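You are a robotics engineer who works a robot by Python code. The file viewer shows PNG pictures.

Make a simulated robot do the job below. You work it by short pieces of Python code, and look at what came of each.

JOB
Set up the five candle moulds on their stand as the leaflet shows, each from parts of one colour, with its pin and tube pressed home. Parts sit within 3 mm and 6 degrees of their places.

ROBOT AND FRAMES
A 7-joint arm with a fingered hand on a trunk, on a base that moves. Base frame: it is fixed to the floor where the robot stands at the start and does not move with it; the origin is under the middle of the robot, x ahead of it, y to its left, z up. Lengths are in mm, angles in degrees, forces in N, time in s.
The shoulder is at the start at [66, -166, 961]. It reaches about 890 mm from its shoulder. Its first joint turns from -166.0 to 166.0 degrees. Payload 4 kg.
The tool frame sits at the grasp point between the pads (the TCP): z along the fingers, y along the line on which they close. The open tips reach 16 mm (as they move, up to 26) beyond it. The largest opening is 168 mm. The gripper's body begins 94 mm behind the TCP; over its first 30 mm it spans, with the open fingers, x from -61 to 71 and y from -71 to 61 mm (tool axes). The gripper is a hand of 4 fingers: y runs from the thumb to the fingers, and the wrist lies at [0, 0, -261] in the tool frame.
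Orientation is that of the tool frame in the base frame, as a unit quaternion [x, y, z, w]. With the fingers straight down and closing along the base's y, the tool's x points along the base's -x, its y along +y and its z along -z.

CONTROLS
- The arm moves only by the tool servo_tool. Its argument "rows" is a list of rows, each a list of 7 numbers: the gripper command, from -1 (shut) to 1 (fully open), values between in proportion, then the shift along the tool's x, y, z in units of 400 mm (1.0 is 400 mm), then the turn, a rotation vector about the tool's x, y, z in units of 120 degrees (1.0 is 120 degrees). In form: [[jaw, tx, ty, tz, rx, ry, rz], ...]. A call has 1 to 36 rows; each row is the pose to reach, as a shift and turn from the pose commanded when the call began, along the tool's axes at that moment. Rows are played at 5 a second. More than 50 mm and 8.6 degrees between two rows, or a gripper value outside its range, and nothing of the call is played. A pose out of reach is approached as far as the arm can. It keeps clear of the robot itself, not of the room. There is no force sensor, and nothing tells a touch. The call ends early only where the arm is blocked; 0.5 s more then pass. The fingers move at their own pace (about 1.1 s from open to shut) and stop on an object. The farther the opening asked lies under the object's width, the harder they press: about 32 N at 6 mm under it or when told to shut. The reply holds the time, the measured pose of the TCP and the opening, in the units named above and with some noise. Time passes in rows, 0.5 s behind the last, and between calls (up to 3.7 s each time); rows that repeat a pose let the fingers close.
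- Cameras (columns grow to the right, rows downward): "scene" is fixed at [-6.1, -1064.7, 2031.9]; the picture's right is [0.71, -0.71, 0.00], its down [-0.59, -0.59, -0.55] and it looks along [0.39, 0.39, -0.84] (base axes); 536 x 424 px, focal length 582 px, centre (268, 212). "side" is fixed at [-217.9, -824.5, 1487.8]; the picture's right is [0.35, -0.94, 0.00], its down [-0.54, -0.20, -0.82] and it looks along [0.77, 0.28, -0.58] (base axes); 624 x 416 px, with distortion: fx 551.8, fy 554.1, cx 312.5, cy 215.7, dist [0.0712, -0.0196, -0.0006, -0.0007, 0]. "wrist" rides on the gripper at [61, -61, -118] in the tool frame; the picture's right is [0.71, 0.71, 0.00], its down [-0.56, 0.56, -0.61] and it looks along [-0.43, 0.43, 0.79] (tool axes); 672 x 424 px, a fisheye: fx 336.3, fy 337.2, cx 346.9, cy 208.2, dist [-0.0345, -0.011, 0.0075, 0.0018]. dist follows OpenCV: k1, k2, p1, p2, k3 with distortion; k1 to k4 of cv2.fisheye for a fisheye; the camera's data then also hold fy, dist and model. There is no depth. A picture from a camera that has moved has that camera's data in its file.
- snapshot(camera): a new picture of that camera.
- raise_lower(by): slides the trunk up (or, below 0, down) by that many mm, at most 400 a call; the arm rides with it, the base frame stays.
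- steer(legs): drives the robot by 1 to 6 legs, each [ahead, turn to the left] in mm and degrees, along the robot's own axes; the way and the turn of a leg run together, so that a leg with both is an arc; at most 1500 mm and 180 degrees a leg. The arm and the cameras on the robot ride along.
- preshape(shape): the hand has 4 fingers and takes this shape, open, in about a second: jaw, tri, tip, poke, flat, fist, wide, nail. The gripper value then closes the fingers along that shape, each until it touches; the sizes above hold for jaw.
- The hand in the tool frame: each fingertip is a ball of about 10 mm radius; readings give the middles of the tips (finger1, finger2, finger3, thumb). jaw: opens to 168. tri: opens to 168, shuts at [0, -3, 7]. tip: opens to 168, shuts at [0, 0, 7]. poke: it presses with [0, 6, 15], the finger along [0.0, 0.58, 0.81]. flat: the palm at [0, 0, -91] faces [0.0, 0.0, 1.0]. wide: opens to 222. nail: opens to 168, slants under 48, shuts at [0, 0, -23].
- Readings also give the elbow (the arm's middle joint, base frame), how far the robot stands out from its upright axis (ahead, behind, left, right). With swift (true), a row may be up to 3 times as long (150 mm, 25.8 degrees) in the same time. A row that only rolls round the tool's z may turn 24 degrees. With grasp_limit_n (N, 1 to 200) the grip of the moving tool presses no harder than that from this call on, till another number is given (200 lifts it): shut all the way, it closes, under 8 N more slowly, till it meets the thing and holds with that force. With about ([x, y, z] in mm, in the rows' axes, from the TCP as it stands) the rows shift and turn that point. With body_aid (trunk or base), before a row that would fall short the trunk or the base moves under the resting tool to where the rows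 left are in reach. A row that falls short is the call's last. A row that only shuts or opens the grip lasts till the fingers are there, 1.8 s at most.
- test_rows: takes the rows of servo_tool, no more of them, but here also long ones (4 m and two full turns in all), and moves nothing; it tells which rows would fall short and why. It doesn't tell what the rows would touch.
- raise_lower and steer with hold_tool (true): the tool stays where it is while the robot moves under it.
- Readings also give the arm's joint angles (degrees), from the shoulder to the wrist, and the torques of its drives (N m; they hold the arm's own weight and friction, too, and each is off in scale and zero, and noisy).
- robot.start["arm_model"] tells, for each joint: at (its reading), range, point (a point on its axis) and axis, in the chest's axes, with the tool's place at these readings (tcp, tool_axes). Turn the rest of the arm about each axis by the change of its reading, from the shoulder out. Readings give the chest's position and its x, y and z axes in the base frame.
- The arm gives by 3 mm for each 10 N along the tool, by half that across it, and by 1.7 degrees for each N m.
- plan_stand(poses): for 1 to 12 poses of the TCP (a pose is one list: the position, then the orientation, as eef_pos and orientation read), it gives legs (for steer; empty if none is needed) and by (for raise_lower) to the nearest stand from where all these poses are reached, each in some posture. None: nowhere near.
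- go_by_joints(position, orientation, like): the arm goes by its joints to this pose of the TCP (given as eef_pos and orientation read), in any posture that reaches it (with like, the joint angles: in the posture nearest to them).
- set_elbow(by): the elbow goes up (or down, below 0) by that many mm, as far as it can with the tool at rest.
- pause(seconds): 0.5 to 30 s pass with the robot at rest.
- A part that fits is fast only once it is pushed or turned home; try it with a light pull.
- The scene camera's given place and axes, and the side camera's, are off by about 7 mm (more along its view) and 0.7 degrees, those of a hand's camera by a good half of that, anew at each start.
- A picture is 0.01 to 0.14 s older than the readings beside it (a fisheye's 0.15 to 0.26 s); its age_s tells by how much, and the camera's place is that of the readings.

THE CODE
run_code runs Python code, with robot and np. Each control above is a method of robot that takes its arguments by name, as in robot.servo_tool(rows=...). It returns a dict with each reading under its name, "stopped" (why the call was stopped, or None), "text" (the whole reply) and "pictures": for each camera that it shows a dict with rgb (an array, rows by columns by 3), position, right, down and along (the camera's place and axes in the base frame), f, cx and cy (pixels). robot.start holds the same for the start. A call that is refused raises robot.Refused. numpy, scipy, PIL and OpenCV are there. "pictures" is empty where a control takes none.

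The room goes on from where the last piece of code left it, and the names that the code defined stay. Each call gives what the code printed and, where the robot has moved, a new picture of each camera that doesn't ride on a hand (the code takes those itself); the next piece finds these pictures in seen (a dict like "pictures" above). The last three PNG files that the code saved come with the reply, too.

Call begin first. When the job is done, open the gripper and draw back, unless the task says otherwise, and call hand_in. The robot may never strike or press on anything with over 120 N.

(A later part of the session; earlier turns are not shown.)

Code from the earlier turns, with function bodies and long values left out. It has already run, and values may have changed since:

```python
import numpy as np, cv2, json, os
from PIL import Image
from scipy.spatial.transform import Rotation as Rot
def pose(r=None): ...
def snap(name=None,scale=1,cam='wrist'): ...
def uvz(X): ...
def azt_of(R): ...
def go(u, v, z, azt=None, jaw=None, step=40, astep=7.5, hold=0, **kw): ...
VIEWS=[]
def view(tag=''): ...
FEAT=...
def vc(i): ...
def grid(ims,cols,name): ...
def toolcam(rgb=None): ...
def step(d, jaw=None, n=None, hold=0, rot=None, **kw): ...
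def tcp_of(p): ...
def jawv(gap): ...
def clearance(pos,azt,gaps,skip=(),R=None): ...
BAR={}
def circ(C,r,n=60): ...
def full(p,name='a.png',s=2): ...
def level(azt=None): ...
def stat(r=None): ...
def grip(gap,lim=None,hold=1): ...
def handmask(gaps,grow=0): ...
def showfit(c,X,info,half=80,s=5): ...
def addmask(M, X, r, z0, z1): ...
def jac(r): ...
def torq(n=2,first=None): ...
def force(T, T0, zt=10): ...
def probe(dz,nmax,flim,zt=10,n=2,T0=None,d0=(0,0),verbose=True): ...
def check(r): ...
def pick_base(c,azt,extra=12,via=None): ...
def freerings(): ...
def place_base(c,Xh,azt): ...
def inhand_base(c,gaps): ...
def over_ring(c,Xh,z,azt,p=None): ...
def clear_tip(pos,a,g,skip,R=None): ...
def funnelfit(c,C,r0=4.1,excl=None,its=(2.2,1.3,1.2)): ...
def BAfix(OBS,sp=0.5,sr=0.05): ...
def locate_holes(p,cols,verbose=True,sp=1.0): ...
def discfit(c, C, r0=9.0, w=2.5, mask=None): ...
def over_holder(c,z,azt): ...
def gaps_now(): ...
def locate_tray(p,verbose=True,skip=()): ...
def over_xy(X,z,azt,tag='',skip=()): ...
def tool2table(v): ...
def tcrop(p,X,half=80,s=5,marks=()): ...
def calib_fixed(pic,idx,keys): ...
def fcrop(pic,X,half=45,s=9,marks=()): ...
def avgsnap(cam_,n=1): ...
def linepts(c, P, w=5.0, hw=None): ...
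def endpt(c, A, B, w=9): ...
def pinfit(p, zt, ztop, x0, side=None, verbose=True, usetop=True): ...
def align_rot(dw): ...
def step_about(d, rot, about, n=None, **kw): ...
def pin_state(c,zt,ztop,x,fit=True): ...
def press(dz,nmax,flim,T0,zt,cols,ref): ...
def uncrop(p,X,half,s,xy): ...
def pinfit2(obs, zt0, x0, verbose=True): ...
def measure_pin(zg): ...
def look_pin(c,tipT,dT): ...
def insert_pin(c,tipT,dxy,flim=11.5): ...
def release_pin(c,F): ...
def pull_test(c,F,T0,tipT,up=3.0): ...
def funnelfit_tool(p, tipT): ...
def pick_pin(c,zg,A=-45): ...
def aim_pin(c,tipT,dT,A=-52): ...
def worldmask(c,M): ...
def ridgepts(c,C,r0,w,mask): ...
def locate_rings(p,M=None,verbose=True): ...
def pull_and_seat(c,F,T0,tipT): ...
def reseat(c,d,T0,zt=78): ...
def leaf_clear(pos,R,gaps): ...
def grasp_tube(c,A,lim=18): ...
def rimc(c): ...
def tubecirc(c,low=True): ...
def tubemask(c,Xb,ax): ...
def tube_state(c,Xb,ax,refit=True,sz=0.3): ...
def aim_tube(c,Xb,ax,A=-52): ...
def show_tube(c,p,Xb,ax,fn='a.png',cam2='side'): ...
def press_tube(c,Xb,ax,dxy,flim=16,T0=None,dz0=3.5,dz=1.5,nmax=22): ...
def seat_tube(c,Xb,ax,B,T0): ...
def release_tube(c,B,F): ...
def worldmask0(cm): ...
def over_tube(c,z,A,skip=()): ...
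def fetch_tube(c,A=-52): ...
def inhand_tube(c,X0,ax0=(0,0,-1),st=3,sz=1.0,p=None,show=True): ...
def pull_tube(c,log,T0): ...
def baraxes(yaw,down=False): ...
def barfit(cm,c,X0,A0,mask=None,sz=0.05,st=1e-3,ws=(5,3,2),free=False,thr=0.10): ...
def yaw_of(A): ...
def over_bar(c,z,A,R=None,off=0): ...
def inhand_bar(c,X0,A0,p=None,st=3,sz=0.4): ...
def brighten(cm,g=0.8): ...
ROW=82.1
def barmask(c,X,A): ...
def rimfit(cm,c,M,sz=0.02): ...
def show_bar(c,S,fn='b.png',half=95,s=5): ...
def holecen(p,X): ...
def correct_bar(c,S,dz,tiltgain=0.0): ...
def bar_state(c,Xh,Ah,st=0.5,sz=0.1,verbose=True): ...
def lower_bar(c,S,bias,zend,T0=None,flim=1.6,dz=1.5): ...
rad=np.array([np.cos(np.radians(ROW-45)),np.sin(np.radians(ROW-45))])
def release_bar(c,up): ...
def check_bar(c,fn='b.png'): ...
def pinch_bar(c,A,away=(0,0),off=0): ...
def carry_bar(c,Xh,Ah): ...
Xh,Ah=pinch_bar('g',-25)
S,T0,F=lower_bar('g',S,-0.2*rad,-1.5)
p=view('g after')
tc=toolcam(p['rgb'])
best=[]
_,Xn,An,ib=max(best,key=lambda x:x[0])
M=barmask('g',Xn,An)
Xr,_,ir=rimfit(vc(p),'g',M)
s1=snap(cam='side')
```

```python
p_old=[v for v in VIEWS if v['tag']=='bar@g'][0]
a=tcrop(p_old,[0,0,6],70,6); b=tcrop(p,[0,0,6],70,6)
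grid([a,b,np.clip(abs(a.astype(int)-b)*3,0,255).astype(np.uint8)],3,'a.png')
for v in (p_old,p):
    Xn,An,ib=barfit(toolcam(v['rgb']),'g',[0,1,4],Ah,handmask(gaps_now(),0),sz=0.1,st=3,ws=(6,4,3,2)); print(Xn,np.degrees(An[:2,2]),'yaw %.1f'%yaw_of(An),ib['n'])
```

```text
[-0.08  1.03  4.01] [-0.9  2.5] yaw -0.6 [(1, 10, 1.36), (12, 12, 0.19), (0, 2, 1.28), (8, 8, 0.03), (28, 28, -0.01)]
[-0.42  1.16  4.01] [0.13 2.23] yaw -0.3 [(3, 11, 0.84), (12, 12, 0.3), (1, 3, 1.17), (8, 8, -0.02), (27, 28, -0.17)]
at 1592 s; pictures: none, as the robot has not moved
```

```python
RIM={}
def bar_state(c,Xh,Ah,st=0.5,sz=0.1,verbose=True):
    p=view('bar@'+c); tc=toolcam(p['rgb']); Xh,Ah,ib=barfit(tc,c,Xh,Ah,handmask(gaps_now(),0),sz=sz,st=st,ws=(5,3,2))
    M=barmask(c,Xh,Ah); n=locate_rings(p,M,False); cm=vc(p); t,Rw=tcp_of(p)
    Xm,_,ir=rimfit(cm,c,M); Hb=t+Rw@(Xh-8*Ah[:,2]); Aw=Rw@Ah; yaw=(yaw_of(Aw)-(ROW-90)+90)%180-90
    L=RIM.setdefault(c,[]); ok=ir['n'][0][0]>=22 and ir['n'][1][0]>=14 and (Hb-Xm)[2]>27 and (not L or np.linalg.norm(Xm-np.mean(L,0))<0.8)
    if ok: L.append(Xm)
    Xr=np.mean(L,0) if L else Xm
    if verbose: print(' hand',Xh,'h',ib['n'][4][0],'rim-hole',(Xm-FEAT[c+'hole'])[:2],[x[0] for x in ir['n']],'+' if ok else '-','| under-rim',(Hb-Xr),'yaw %.1f'%yaw,'tilt',np.degrees(Aw[:2,2]))
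    return dict(p=p,Xh=Xh,Ah=Ah,Xr=Xr,Hb=Hb,Aw=Aw,yaw=yaw,ir=ir,ib=ib,t=t,Rw=Rw)
S=bar_state('g',Xn,Ah); correct_bar('g',S,14); S=bar_state('g',S['Xh'],Ah); correct_bar('g',S,7); S=bar_state('g',S['Xh'],Ah)
print(np.mean(RIM['g'],0)-FEAT['ghole'])
S,T0,F=lower_bar('g',S,-0.25*rad,-1.5,flim=1.3); show_bar('g',S); stat()
```

```text
hand [-0.46  1.16  4.01] h 25 rim-hole [0.4  0.64] [33, 20] + | under-rim [-3.3   0.28 44.47] yaw -0.5 tilt [0.23 0.1 ]
 hand [-0.45  1.22  4.01] h 25 rim-hole [0.57 0.61] [29, 27] + | under-rim [-0.57 -0.02 37.08] yaw -0.4 tilt [0.45 0.55]
 hand [-0.47  1.16  4.01] h 25 rim-hole [0.44 0.2 ] [24, 15] + | under-rim [ 0.43  0.33 28.23] yaw 0.5 tilt [0.16 0.27]
[ 0.47  0.49 81.81]
 hand [-0.24  0.56  4.02] h 25 rim-hole [0.37 0.51] [15, 10] - | under-rim [-0.43 -1.05 25.3 ] yaw 0.3 tilt [0.17 0.36]
      F [-0.02  0.14  0.11]
 hand [-0.33  0.12  4.02] h 27 rim-hole [-1.84  0.92] [13, 8] - | under-rim [ 0.08 -0.53 23.5 ] yaw 0.6 tilt [0.26 0.3 ]
      F [-0.1   0.15  0.55]
 hand [-0.49  0.23  4.03] h 26 rim-hole [-0.9   1.34] [6, 12] - | under-rim [ 0.13 -0.56 22.42] yaw 1.1 tilt [0.3  0.35]
      F [-0.07  0.04  0.27]
 hand [-0.39  0.27  4.04] h 25 rim-hole [-1.75  1.1 ] [16, 4] - | under-rim [-0.55  0.82 20.47] yaw 0.8 tilt [0.3  0.51]
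      F [0.03 0.19 0.28]
 hand [-0.27  1.02  4.04] h 27 rim-hole [-1.84  1.53] [8, 8] - | under-rim [-0.6   1.43 19.45] yaw 0.4 tilt [0.25 0.52]
      F [ 0.01  0.11 -0.  ]
 hand [-0.3   1.06  4.04] h 23 rim-hole [-2.    1.65] [11, 5] - | under-rim [-0.41  1.28 17.66] yaw 0.5 tilt [0.28 0.56]
      F [-0.2   0.05  0.72]
 hand [-0.24  0.99  4.04] h 25 rim-hole [-2.11  1.13] [14, 4] - | under-rim [-0.5   0.99 15.83] yaw 0.4 tilt [0.17 0.53]
      F [-0.08  0.19  0.5 ]
 hand [-0.28  0.88  4.05] h 27 rim-hole [-1.87  0.88] [11, 4] - | under-rim [-0.41  0.79 14.31] yaw 0.9 tilt [0.22 0.62]
      F [-0.21  0.09  0.5 ]
 hand [-0.35  0.98  4.05] h 24 rim-hole [-1.65  2.05] [3, 10] - | under-rim [-0.32  0.74 13.35] yaw 0.8 tilt [0.24 0.66]
      F [-0.16  0.    0.37]
 hand [-0.4   1.07  4.06] h 27 rim-hole [-1.76  1.21] [7, 7] - | under-rim [-0.12  0.69 11.5 ] yaw 0.7 tilt [0.31 0.69]
      F [-0.05  0.11  0.1 ]
 hand [-0.38  1.11  4.07] h 17 rim-hole [2.32 1.33] [3, 10] - | under-rim [-0.28  0.81  9.86] yaw 0.6 tilt [0.26 0.71]
      F [ 0.08  0.14 -0.16]
 hand [-0.18  1.03  4.07] h 22 rim-hole [2.47 1.17] [4, 8] - | under-rim [-0.28  0.63  8.61] yaw 0.6 tilt [0.21 0.76]
      F [-0.11  0.08  0.47]
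 hand [-0.37  1.    4.07] h 22 rim-hole [1.95 1.53] [1, 6] - | under-rim [-1.05  0.72  6.71] yaw 0.7 tilt [0.32 0.75]
      F [ 0.14 -0.04  0.36]
 hand [-0.35  1.03  4.08] h 22 rim-hole [2.58 1.07] [0, 6] - | under-rim [-0.66  0.97  4.9 ] yaw 0.8 tilt [0.42 0.78]
      F [ 0.02 -0.02  0.59]
 hand [-0.29  1.01  4.08] h 20 rim-hole [-1.57  0.71] [6, 2] - | under-rim [-0.69  0.89  4.22] yaw 0.7 tilt [0.31 0.82]
      F [ 0.1  -0.27  1.17]
 hand [-0.31  1.01  4.08] h 19 rim-hole [1.88 1.97] [1, 4] - | under-rim [-0.67  0.74  3.99] yaw 0.6 tilt [0.25 0.83]
      F [-0.02 -0.16  2.72]
  z 933.7 gap 10.1 tips [[96.8, -0.4, 6.3], [0.2, 13.6, 6.0], [-98.0, 0.1, 5.3], [-1.2, -13.9, 6.3]] tq [-10.85, -5.54, 0.09, 0.12]
at 1613 s; pictures: scene, side, b.png
```

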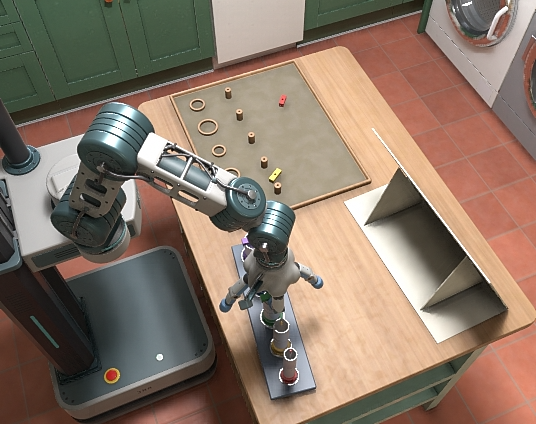

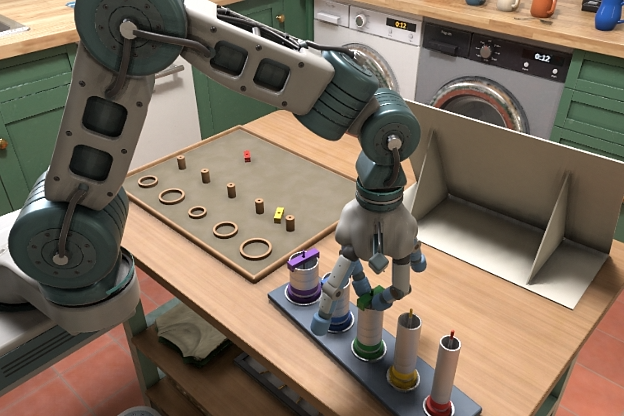

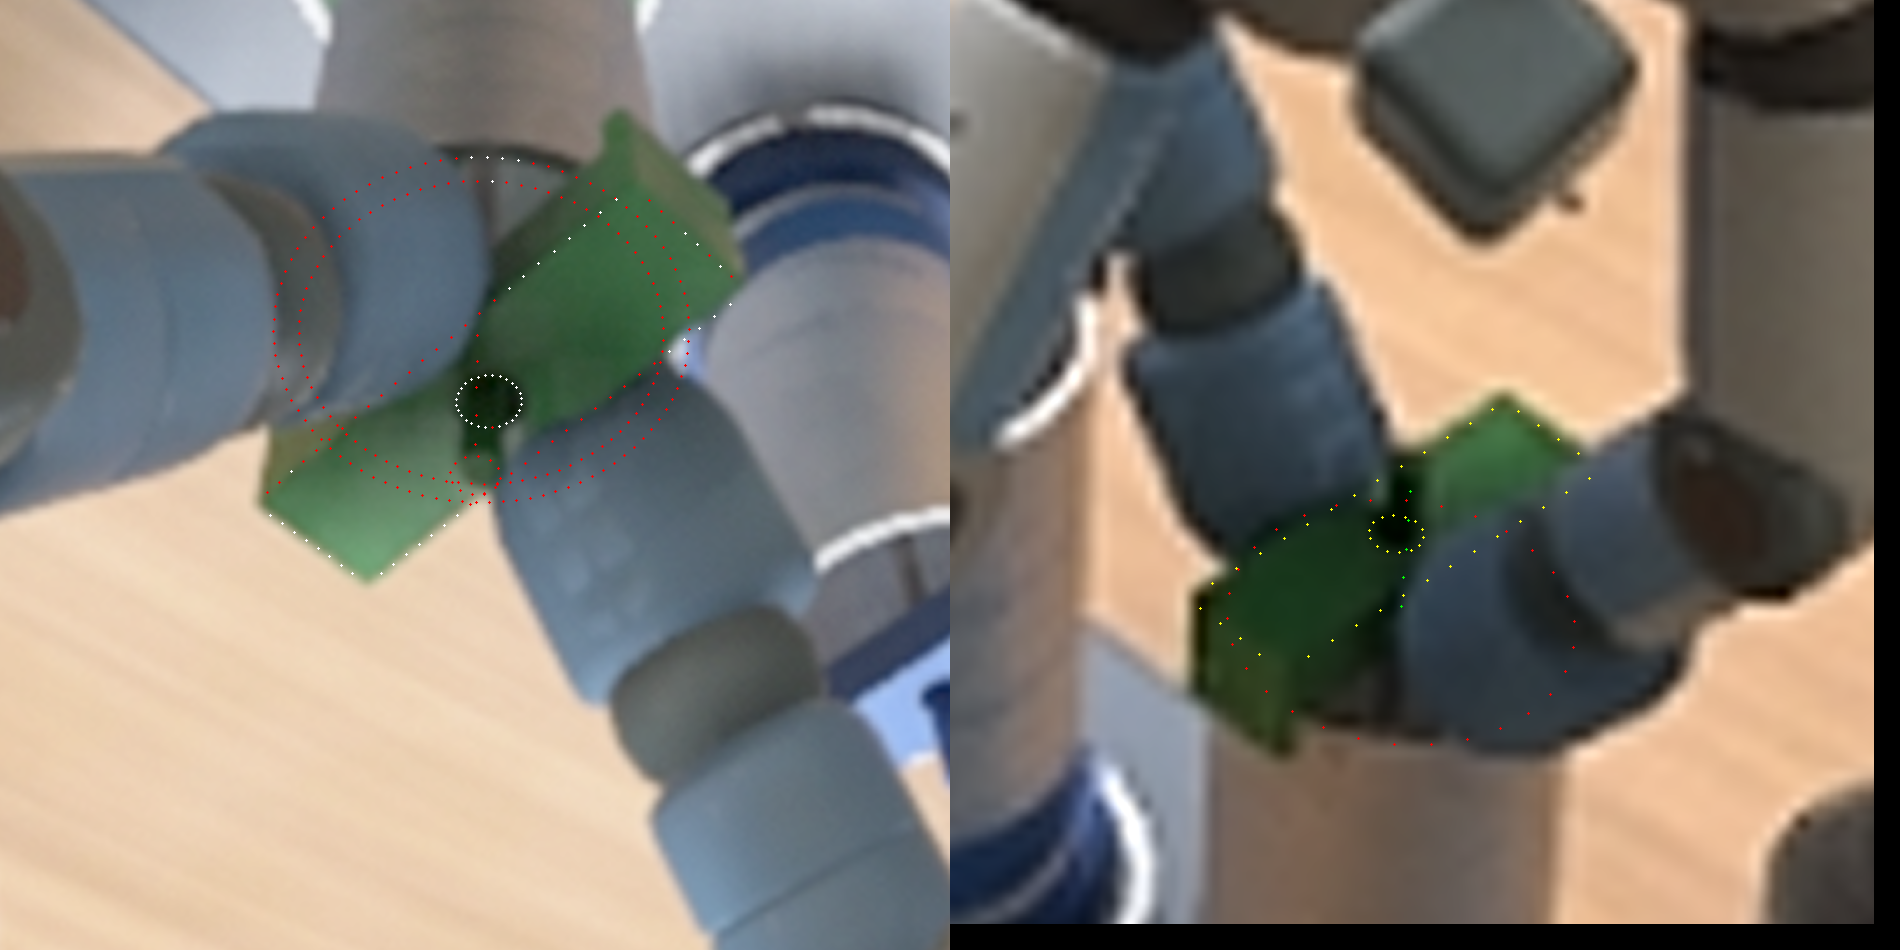

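```python
X,A=release_bar('g',1.3)
```

```text
z 934.7 gap 11.0 tips [[104.3, -0.3, 1.5], [-0.4, 15.3, 7.5], [-105.8, 0.3, 2.0], [-1.2, -13.9, 6.3]] tq [-11.31, -6.01, 0.06, 0.07] 
  z 934.6 gap 17.8 tips [[106.2, -0.5, 0.2], [0.2, 16.8, 6.5], [-105.8, 0.3, 2.0], [0.1, -17.3, 6.1]] tq [-10.83, -5.88, -0.04, 0.17] 
[ 0.23 -0.32  1.32]
  z 939.5 gap 26.8 tips [[122.5, 0.6, -12.2], [0.4, 23.2, 6.0], [-124.3, -0.4, -12.4], [0.3, -22.2, 7.0]] tq [-11.56, -6.66, 0.1, 0.08] 
  locate {'1': 21, '2': 21, '3': 34, '4': 47, '5': 11} mad 0.16 dp [ 0.56 -0.28 -0.4 ]
bar [  0.05   0.3  926.5 ] yaw err 0.5 [(19, 24, 0.1), (10, 14, 0.06), (0, 0, None), (6, 8, 0.33), (20, 28, -0.25)]
at 1619 s; pictures: scene, side, b.png
```

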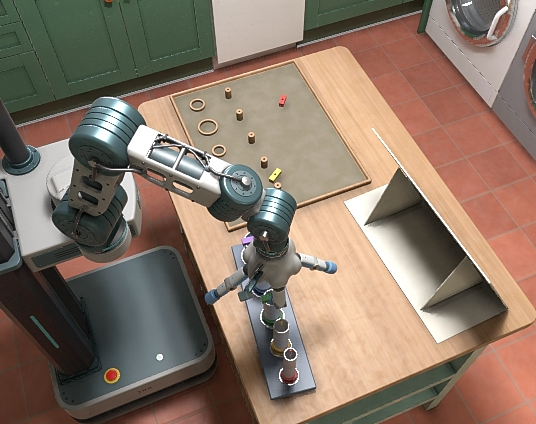

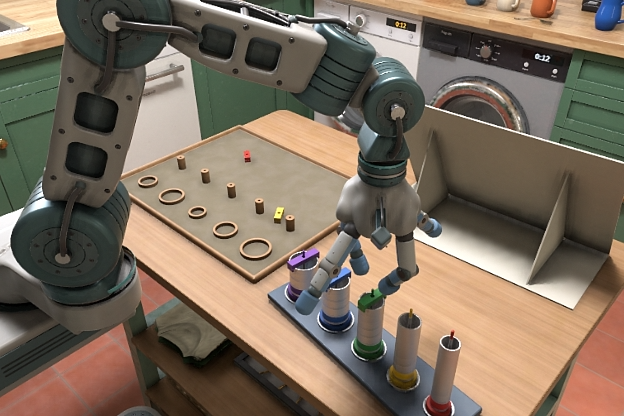

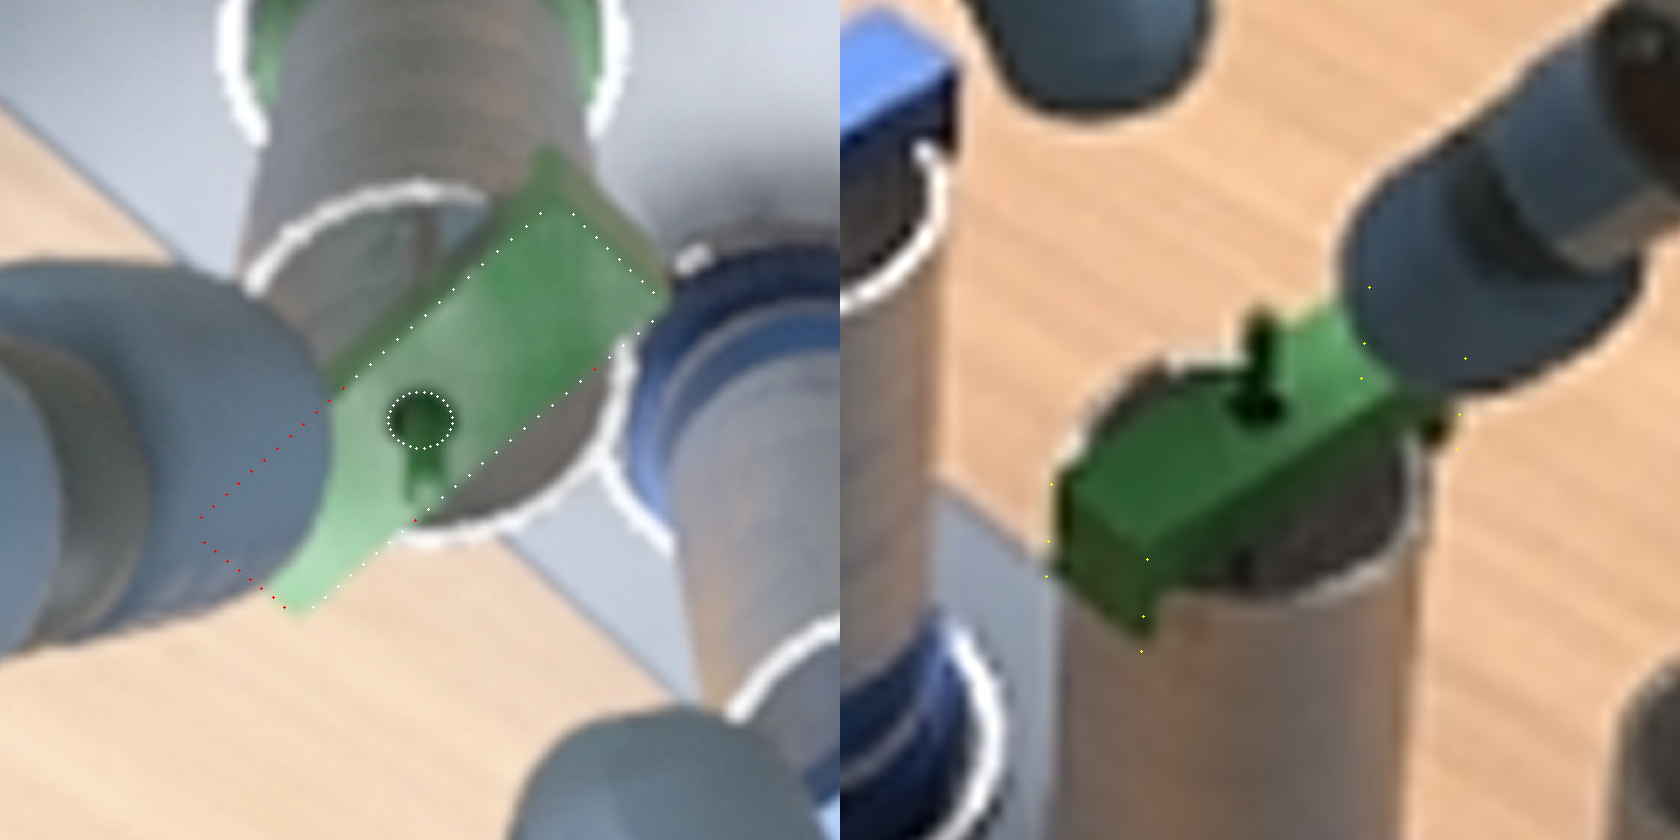

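```python
c='y'; X=FEAT['ybar']; sk=['ybar%d'%i for i in range(7)]; e=baraxes(BAR['y'])[:,0]
print({k:FEAT[k] for k in FEAT if k.endswith('holder')})
for g in (21,24):
  for da in (0,5,8,11):
    print(g,da,[(off,clearance([*(X+e*off)[:2],823.5],BAR['y']-90+da,(None,g),sk)) for off in (0,-2,-4,-6)])
t=uvz(pose()[0]); check(step([0,0,1010-t[2]],n=3,jaw=jawv(21))); check(go(740,-260,1010,18)); check(go(X[0],X[1],940,-48)); check(step([0,0,-68],n=4)); stat()
p,X,d,rot,info=over_bar(c,850,-48); full(p)
```

```text
{'rholder': array([765.61, 189.12, 835.27]), 'gholder': array([765.57,  97.04, 835.19]), 'pholder': array([765.45,   5.15, 835.41]), 'yholder': array([765.31, -86.97, 835.19]), 'bholder': array([ 765.06, -178.87,  835.29])}
21 0 [(0, (-1.5, 'yholder')), (-2, (0.0, 'yholder')), (-4, (1.6, 'yholder')), (-6, (3.3, 'yholder'))]
21 5 [(0, (1.0, 'yholder')), (-2, (2.6, 'yholder')), (-4, (4.3, 'yholder')), (-6, (6.1, 'yholder'))]
21 8 [(0, (2.6, 'yholder')), (-2, (4.3, 'yholder')), (-4, (6.0, 'yholder')), (-6, (7.8, 'yholder'))]
21 11 [(0, (4.2, 'yholder')), (-2, (6.0, 'yholder')), (-4, (7.7, 'yholder')), (-6, (9.5, 'yholder'))]
24 0 [(0, (-2.0, 'yholder')), (-2, (-0.4, 'yholder')), (-4, (1.3, 'yholder')), (-6, (2.9, 'yholder'))]
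24 5 [(0, (0.5, 'yholder')), (-2, (2.3, 'yholder')), (-4, (4.0, 'yholder')), (-6, (5.9, 'yholder'))]
24 8 [(0, (2.1, 'yholder')), (-2, (3.9, 'yholder')), (-4, (5.7, 'yholder')), (-6, (7.5, 'yholder'))]
24 11 [(0, (3.8, 'yholder')), (-2, (5.6, 'yholder')), (-4, (7.4, 'yholder')), (-6, (9.2, 'yholder'))]
  z 872.3 gap 21.1 tips [[124.3, -0.8, -13.4], [-0.6, 19.5, 6.8], [-123.7, -0.3, -12.2], [1.0, -20.5, 7.6]] tq [-10.8, -5.64, 0.04, 0.15] 
  tray ['yhol'] dp [ 0.04  1.11 -0.15] max res px 0.2
 bar at [ 777.8  -133.47  819.56] yaw 35.6 [(14, 15, -0.34), (18, 18, -0.36), (3, 8, -0.74), (0, 0, None), (26, 28, -0.14)] tcp [ 778.69 -130.99  872.27] need [ -0.89  -2.49 -22.27] rot [-0.18 -0.34 -6.54]
at 1627 s; pictures: scene, side, a.png
```

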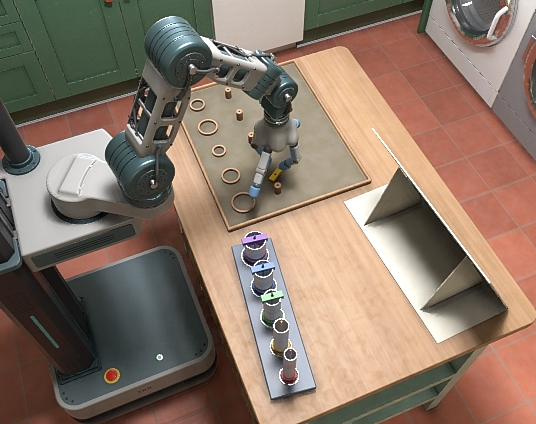

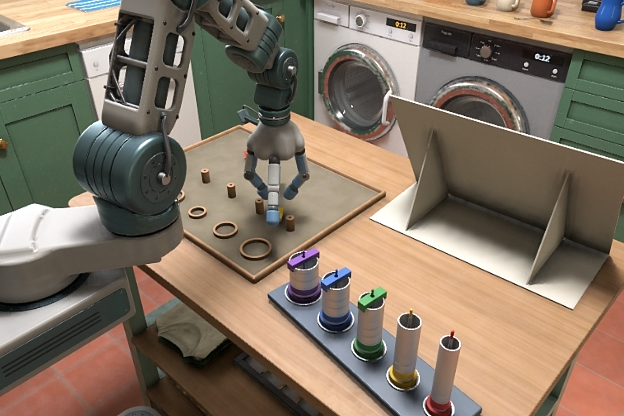

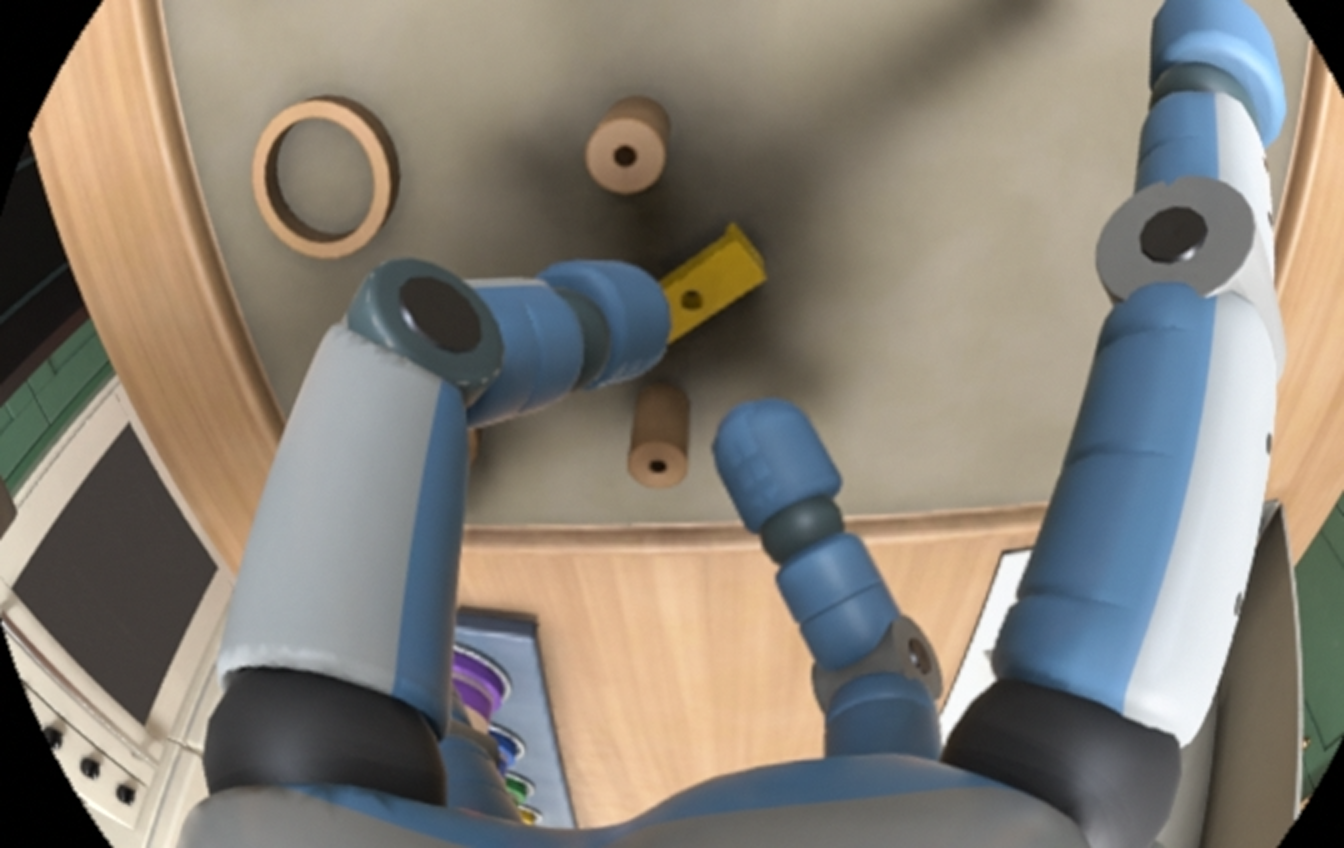

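```python
SKEW=[0.0]
def over_bar(c,z,A,R=None,off=0):
    k=c+'bar'; p=view('bar'); locate_tray(p,skip=[k]); cm=vc(p)
    X,Af,info=barfit(cm,c,FEAT[k],baraxes(BAR[c]),handmask(gaps_now(),1),ws=(6,4,3,2)); t,Rw=tcp_of(p)
    good=info['n'][4][0]>14
    if good: FEAT[k][:2]=X[:2]; BAR[c]=yaw_of(Af)%360
    a=BAR[c]+90+180*round((A-BAR[c]-90)/180)+SKEW[0]; rot=level(a); d=np.array([*(X+Af[:,0]*off)[:2],z])-t
    print(' bar at',X,'yaw %.1f'%BAR[c],[x[:2] for x in info['n']],'tcp',t,'need',d,'rot',rot)
    if not good: raise RuntimeError('bar not found')
    return p,X,d,rot,info
SKEW[0]=6; grip(24)
for z in (850,838,826):
    p,X,d,rot,info=over_bar(c,z,-48,off=-5); assert np.hypot(*d[:2])<8; check(step(d,rot=rot,n=3))
Image.fromarray(showfit(vc(view()),X,info,130,3)).save('a.png')
Xh,Ah=pinch_bar('y',-48,off=-5); SKEW[0]=0
```

```text
z 872.5 gap 24.5 tips [[124.3, -0.8, -13.4], [-0.8, 21.3, 5.7], [-123.7, -0.3, -12.2], [0.1, -22.3, 6.7]] tq [-11.12, -5.63, -0.02, 0.08] 
  tray ['bhol', 'yhol'] dp [-0.05  1.07 -0.36] max res px 0.4
 bar at [ 777.69 -133.37  819.56] yaw 35.0 [(13, 15), (19, 19), (2, 8), (0, 0), (26, 28)] tcp [ 778.57 -130.98  872.05] need [ -4.97  -5.25 -22.05] rot [-0.17 -0.35 -1.13]
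  tray ['yhol'] dp [ 0.25  1.83 -0.19] max res px 0.1
 bar at [ 777.63 -133.36  819.56] yaw 35.3 [(12, 15), (26, 26), (1, 7), (0, 1), (27, 28)] tcp [ 773.44 -136.58  849.71] need [  0.11   0.33 -11.71] rot [-0.01  0.01  0.24]
  tray ['bhol', 'yhol'] dp [ 0.71  1.05 -0.04] max res px 0.2
 bar at [ 777.64 -133.48  819.56] yaw 35.5 [(14, 15), (25, 26), (1, 7), (0, 4), (25, 28)] tcp [ 773.49 -136.33  839.52] need [  0.08  -0.05 -13.52] rot [-0.01 -0.04  0.37]
  tray ['yhol'] dp [ 0.41  0.31 -0.15] max res px 0.1
 bar at [ 777.75 -133.16  819.56] yaw 35.5 [(26, 26), (16, 18), (3, 8), (0, 8), (26, 28)] tcp [ 773.64 -135.76  825.05] need [ 0.03 -0.3   0.95] rot [-0.05  0.   -0.15]
down 1.6 [-0.29  0.16  1.69]
  tray ['yhol'] dp [ 0.11  1.1  -0.21] max res px 0.1
 bar at [ 777.75 -133.57  819.56] yaw 35.6 [(25, 26), (8, 16), (0, 8), (0, 8), (28, 28)] tcp [ 773.67 -135.25  824.67] need [ 0.01 -1.23 -0.67] rot [-0.08 -0.04 -0.1 ]
[4.17 1.47 5.11]
  z 825.3 gap 21.7 tips [[118.5, 0.4, -8.4], [0.2, 16.9, 6.8], [-119.0, -0.7, -8.2], [-0.4, -20.4, 6.3]] tq [-11.57, -4.77, 0.03, 0.08] 
  z 859.1 gap 9.6 tips [[97.5, 0.3, 5.1], [-0.7, 13.9, 7.3], [-96.5, -0.5, 5.0], [0.3, -15.0, 6.2]] tq [-10.76, -5.4, -0.02, 0.13] 
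 in hand [4.73 0.37 3.99] yaw 3.7 normal [ 0.34 -0.23] [(10, 10, -0.15), (11, 11, -0.1), (0, 1, -1.49), (4, 7, -0.39), (26, 28, -0.13)]
at 1643 s; pictures: scene, side, a.png, b.png
```

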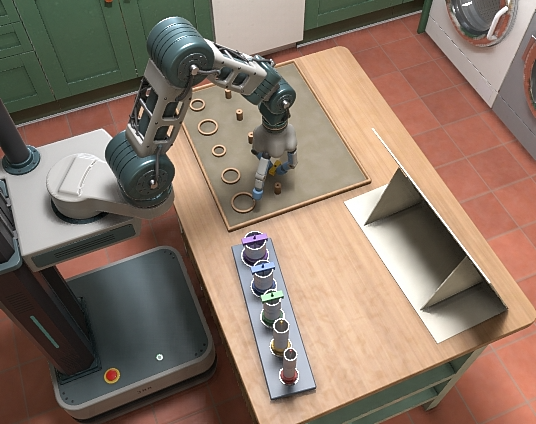

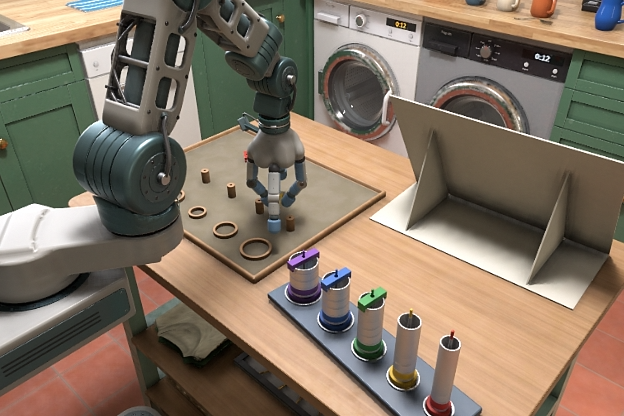

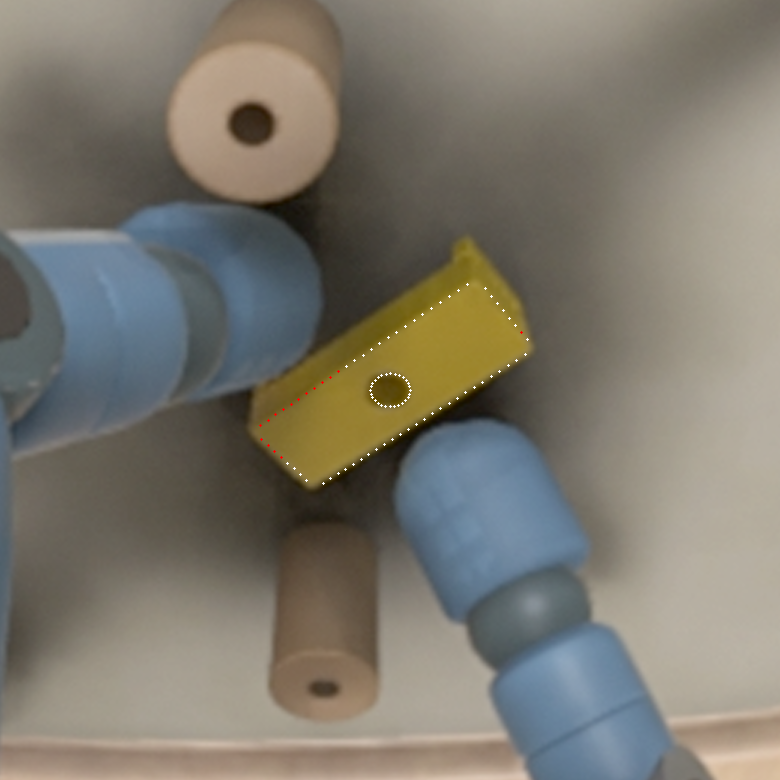

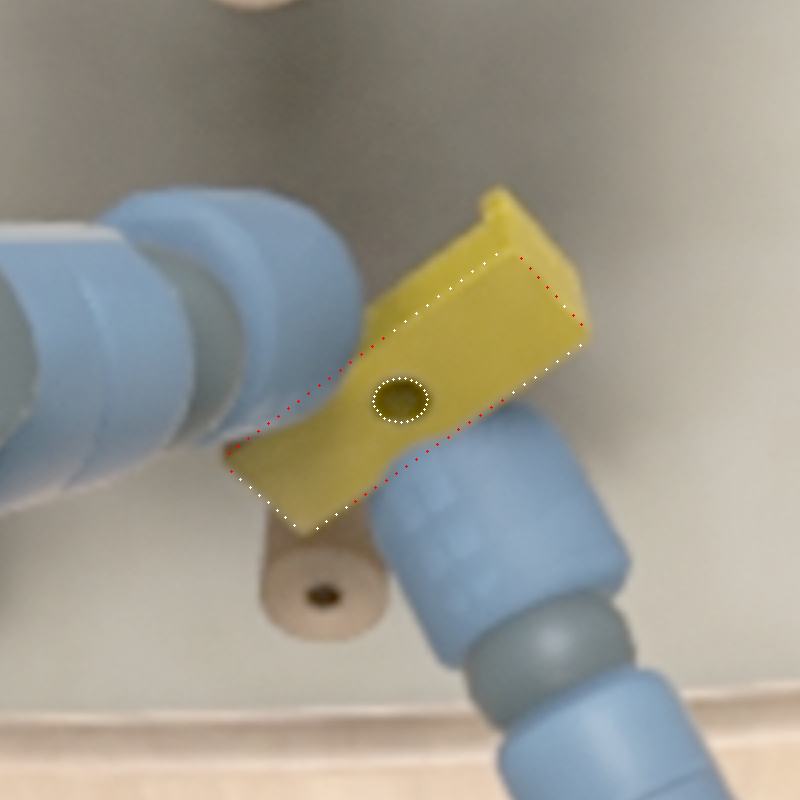

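```python
a0=azt_of(pose()[1]); t=uvz(pose()[0]); check(step([0,0,872-t[2]],n=2)); check(go(870,-60,872,a0,step=20)); check(go(870,-60,829,a0,step=12))
Xh,Ah,ib,tc=inhand_bar('y',Xh,Ah,st=1,sz=0.1)
tot,F,T0=probe(0.9,9,1.3,verbose=False); print(tot,F,uvz(pose()[0]))
step([0,0,0.3*F[2]]); p=view(); t,Rw=tcp_of(p); FEAT['ybar'][:2]=(t+Rw@Xh)[:2]; BAR['y']=yaw_of(Rw@Ah)%360
grip(4,2,hold=0); grip(27); step([0,0,12],n=2)
for z in (832,826):
    p,X,d,rot,info=over_bar('y',z,-54); assert np.hypot(*d[:2])<8; check(step(d,rot=rot,n=3))
Xh,Ah=pinch_bar('y',-54)
```

```text
in hand [4.81 0.15 3.98] yaw 4.4 normal [ 0.99 -0.46] [(10, 10, -0.36), (11, 11, -0.12), (0, 7, -1.1), (5, 7, -0.35), (28, 28, -0.07)]
5.4 [-0.   -0.32  1.35] [869.98 -60.39 823.6 ]
  z 823.7 gap 9.0 tips [[103.3, 0.3, 1.5], [-0.4, 14.2, 7.3], [-104.7, 0.2, 0.9], [-0.2, -15.5, 7.1]] tq [-13.93, -5.34, -0.21, 0.19] 
  z 823.4 gap 31.0 tips [[120.7, 0.4, -8.9], [-0.4, 22.1, 6.1], [-121.4, -0.2, -10.9], [0.0, -24.6, 6.1]] tq [-14.88, -5.62, 0.02, 0.08] 
  tray ['phol'] dp [ 0.43  1.01 -0.64] max res px 0.2
 bar at [875.36 -56.65 819.56] yaw 38.0 [(13, 16), (21, 26), (3, 7), (5, 8), (28, 28)] tcp [871.37 -59.83 834.93] need [ 3.99  3.17 -2.93] rot [-0.12 -0.03 -3.54]
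  tray ['phol'] dp [ 0.03  0.64 -0.13] max res px 0.1
 bar at [875.73 -56.77 819.56] yaw 37.6 [(9, 18), (26, 26), (0, 8), (7, 8), (28, 28)] tcp [875.77 -56.67 832.06] need [-0.05 -0.1  -6.06] rot [-0.11 -0.06 -0.41]
  tray ['phol'] dp [ 0.36  0.57 -0.68] max res px 0.2
 bar at [875.06 -56.55 819.56] yaw 37.8 [(25, 26), (26, 26), (4, 8), (7, 8), (25, 28)] tcp [875.   -56.8  826.31] need [ 0.06  0.25 -0.31] rot [-0.14 -0.04  0.31]
down 4.0 [-0.05 -0.07  2.67]
  tray ['phol'] dp [ 0.    0.76 -0.1 ] max res px 0.1
 bar at [874.69 -56.54 819.56] yaw 37.7 [(25, 26), (25, 25), (6, 8), (8, 8), (26, 28)] tcp [874.68 -56.81 822.7 ] need [0.01 0.27 1.3 ] rot [-0.09 -0.05  0.2 ]
[ 0.17 -0.2   3.14]
  z 822.8 gap 18.7 tips [[124.0, -0.5, -12.8], [-0.4, 17.5, 7.5], [-123.2, 0.0, -13.1], [-0.3, -19.1, 6.7]] tq [-14.66, -5.66, 0.07, -0.02] 
  z 857.9 gap 12.5 tips [[98.0, -0.2, 5.3], [-0.6, 14.6, 6.0], [-96.8, -0.7, 4.9], [0.3, -13.5, 5.9]] tq [-14.49, -5.97, 0.01, 0.14] 
 in hand [-0.38  0.75  3.2 ] yaw 0.1 normal [-0.28 -0.06] [(4, 8, -0.4), (10, 10, 0.35), (0, 1, -1.79), (8, 8, 0.15), (28, 28, -0.1)]
at 1675 s; pictures: scene, side, b.png
```

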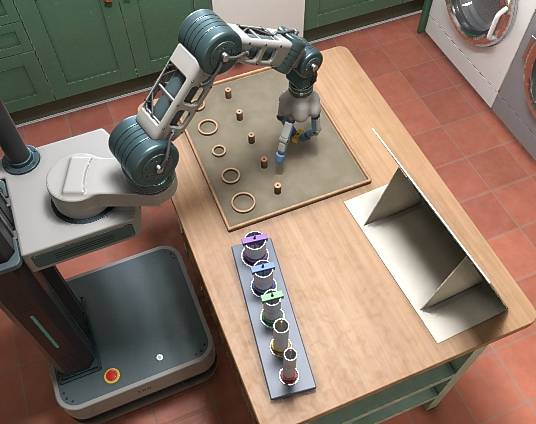

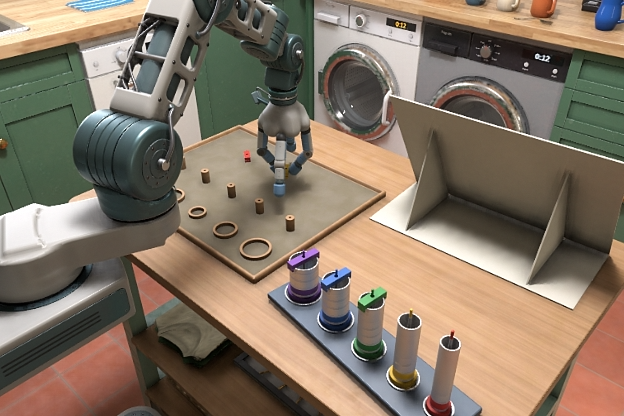

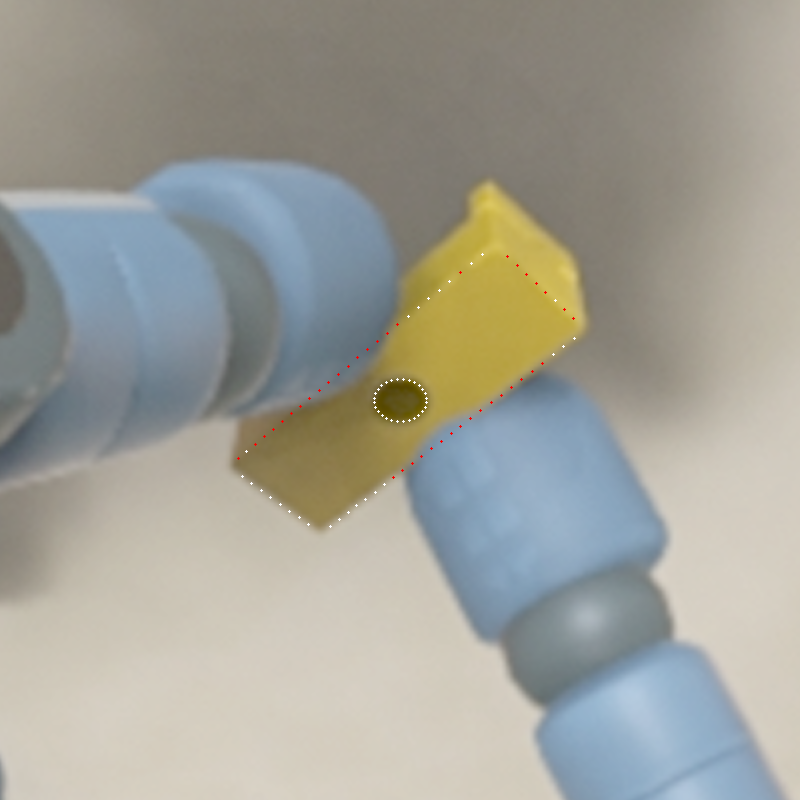

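```python
S=carry_bar('y',Xh,Ah); print(np.array(RIM['y'])-FEAT['yhole'])
```

```text
hand [-0.56  1.    3.2 ] h 28 rim-hole [0.62 1.  ] [37, 30] + | under-rim [ 1.66  0.07 47.68] yaw -0.2 tilt [-0.03  0.36]
 hand [-0.55  0.96  3.2 ] h 28 rim-hole [0.42 0.5 ] [25, 16] + | under-rim [ 0.66  0.   35.18] yaw 0.1 tilt [ 0.4  -0.21]
 hand [-0.61  1.    3.21] h 28 rim-hole [-0.72  1.4 ] [7, 12] - | under-rim [-0.46  0.   29.28] yaw 0.2 tilt [ 0.38 -0.18]
[[ 0.62  1.   96.7 ]
 [ 0.42  0.5  96.7 ]]
at 1687 s; pictures: scene, side, b.png
```

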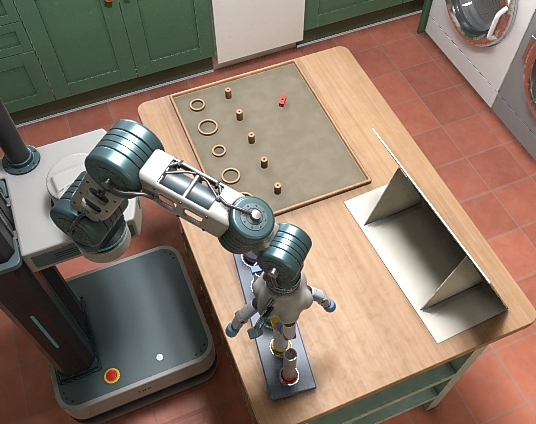

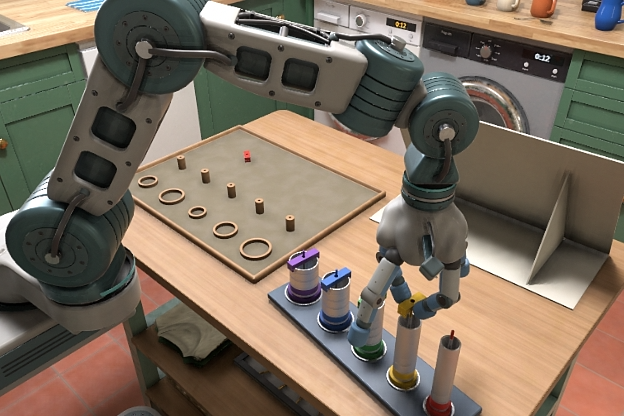

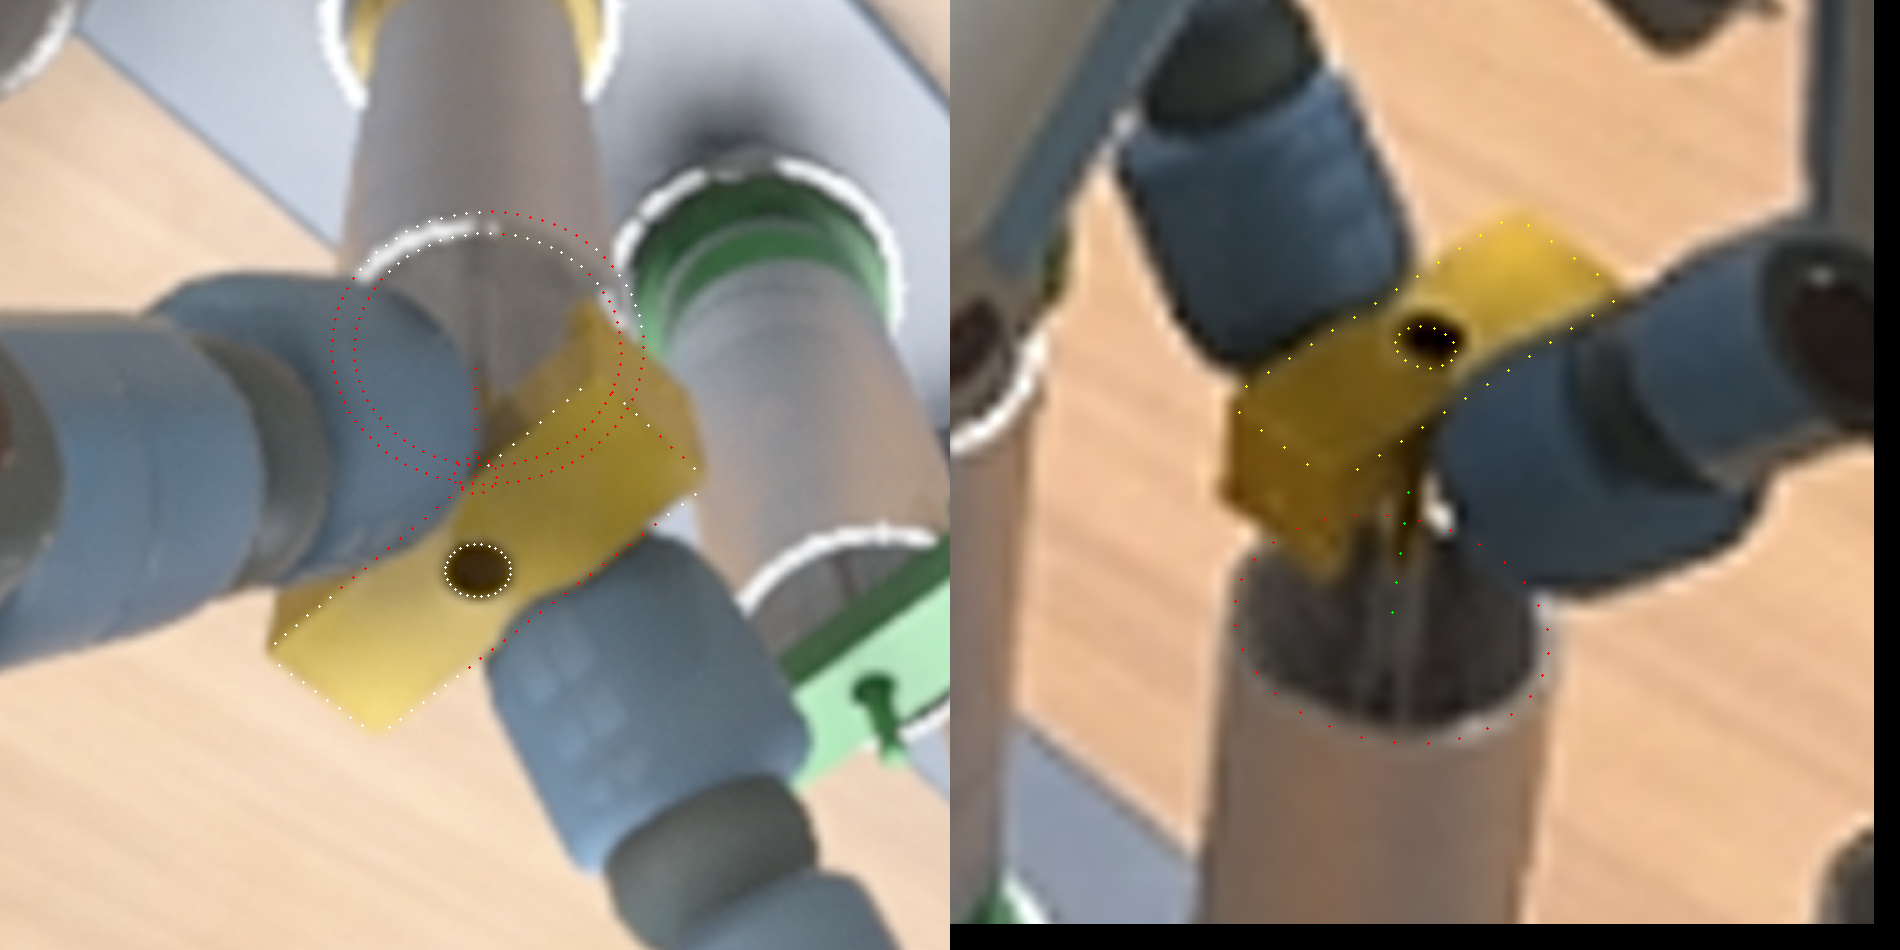

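```python
def lower_bar(c,S,bias,zend,T0=None,flim=1.3,dz=1.5):
    T0=torq(4) if T0 is None else T0; F=np.zeros(3)
    for i in range(30):
        e=S['Hb']-S['Xr']; d=-(e[:2]-bias); nd=np.linalg.norm(d)
        d=d*0.7 if (nd>0.4 and e[2]>22.5) or nd>0.9 else d*0
        dd=min(dz if e[2]<26 else 3,e[2]-zend) if (e[2]>25 or e[2]<22 or nd<0.55) else 0.4
        r=step([d[0],d[1],-dd]); S=bar_state(c,S['Xh'],S['Ah']); F=force((np.array(r['joint torques'])+S['p']['r']['joint torques'])/2,T0,10); print('      F',F)
        if F[2]>flim or np.hypot(*F[:2])>1.5 or (S['Hb']-S['Xr'])[2]<zend+0.4 or abs(S['yaw'])>4: break
    return S,T0,F
S,T0,F=lower_bar('y',S,-0.25*rad,-1.5); show_bar('y',S); stat()
```

```text
hand [-0.59  0.99  3.21] h 28 rim-hole [0.22 1.06] [12, 10] - | under-rim [-1.36  0.23 27.18] yaw 0.1 tilt [ 0.4  -0.16]
      F [-0.12 -0.01  0.24]
 hand [-0.56  0.98  3.21] h 28 rim-hole [0.59 1.38] [6, 11] - | under-rim [ 0.37  0.27 24.41] yaw 0.1 tilt [ 0.3  -0.05]
      F [-0.29 -0.12 -0.18]
 hand [-0.57  0.98  3.21] h 28 rim-hole [0.6  1.44] [7, 11] - | under-rim [ 0.35  0.24 24.56] yaw 0.2 tilt [0.3  0.02]
      F [-0.05  0.02  0.1 ]
 hand [-0.56  0.98  3.22] h 28 rim-hole [-0.01  1.14] [10, 8] - | under-rim [-1.03 -0.49 23.22] yaw 0.1 tilt [0.24 0.1 ]
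      F [0.01 0.13 0.32]
 hand [-0.58  1.01  3.22] h 28 rim-hole [0.4  0.69] [12, 7] - | under-rim [ 0.46  0.06 22.47] yaw 0.2 tilt [0.3  0.17]
      F [0.09 0.2  0.16]
 hand [-0.57  0.98  3.22] h 28 rim-hole [0.52 0.64] [12, 3] - | under-rim [ 0.38  0.02 22.42] yaw 0.1 tilt [0.3  0.23]
      F [0.02 0.11 0.14]
 hand [-0.57  0.97  3.23] h 28 rim-hole [-0.59  1.9 ] [4, 9] - | under-rim [ 0.24 -0.   21.21] yaw 0.3 tilt [0.29 0.29]
      F [0.06 0.21 0.49]
 hand [-0.57  0.98  3.23] h 28 rim-hole [-1.68  1.42] [9, 4] - | under-rim [ 0.18 -0.25 20.24] yaw 0.1 tilt [0.29 0.3 ]
      F [0.   0.12 0.29]
 hand [-0.39  0.57  3.24] h 26 rim-hole [-1.79  1.32] [7, 6] - | under-rim [ 0.56  0.07 18.4 ] yaw 0.3 tilt [0.39 0.35]
      F [-0.05  0.1   0.03]
 hand [-0.32  0.52  3.24] h 23 rim-hole [-2.94  3.16] [4, 7] - | under-rim [-0.35 -0.93 16.89] yaw 0.2 tilt [0.25 0.37]
      F [-0.05 -0.04 -0.29]
 hand [-0.32  0.52  3.24] h 21 rim-hole [-1.31  0.02] [10, 0] - | under-rim [ 0.16  0.04 15.26] yaw 0.0 tilt [0.2  0.36]
      F [-0.12  0.07  0.29]
 hand [-0.34  0.5   3.24] h 22 rim-hole [ 3.15 -1.21] [1, 7] - | under-rim [ 0.22 -0.47 13.53] yaw 0.3 tilt [0.16 0.34]
      F [-0.03  0.16  0.41]
 hand [-0.4   0.55  3.24] h 21 rim-hole [ 4.06 -4.88] [1, 3] - | under-rim [ 0.23 -0.08 12.35] yaw 0.2 tilt [0.19 0.49]
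      F [0.04 0.1  0.18]
 hand [-0.36  0.53  3.24] h 20 rim-hole [2.22 1.94] [1, 5] - | under-rim [ 0.03 -0.55 10.84] yaw 0.3 tilt [0.21 0.46]
      F [0.02 0.15 0.01]
 hand [-0.29  0.49  3.25] h 23 rim-hole [1.92 2.07] [1, 3] - | under-rim [-0.27 -0.67  9.13] yaw 0.2 tilt [0.15 0.53]
      F [-0.07 -0.01  0.01]
 hand [-0.32  0.5   3.25] h 25 rim-hole [1.8 2.3] [0, 2] - | under-rim [-0.08 -1.01  7.98] yaw 0.1 tilt [0.16 0.44]
      F [0.05 0.15 0.13]
 hand [-0.33  0.52  3.25] h 22 rim-hole [1.61 2.41] [0, 2] - | under-rim [-0.21 -0.59  6.37] yaw 0.3 tilt [0.13 0.56]
      F [-0.09  0.13  0.1 ]
 hand [-0.34  0.59  3.25] h 21 rim-hole [0. 0.] [0, 0] - | under-rim [-0.14 -0.91  5.77] yaw 0.1 tilt [0.16 0.58]
      F [ 0.21 -0.08  1.39]
  z 951.3 gap 11.9 tips [[96.4, 0.3, 5.2], [0.3, 14.1, 5.7], [-96.8, -0.7, 4.9], [0.3, -13.5, 5.9]] tq [-12.87, -6.27, 0.13, 0.09]
at 1706 s; pictures: scene, side, b.png
```

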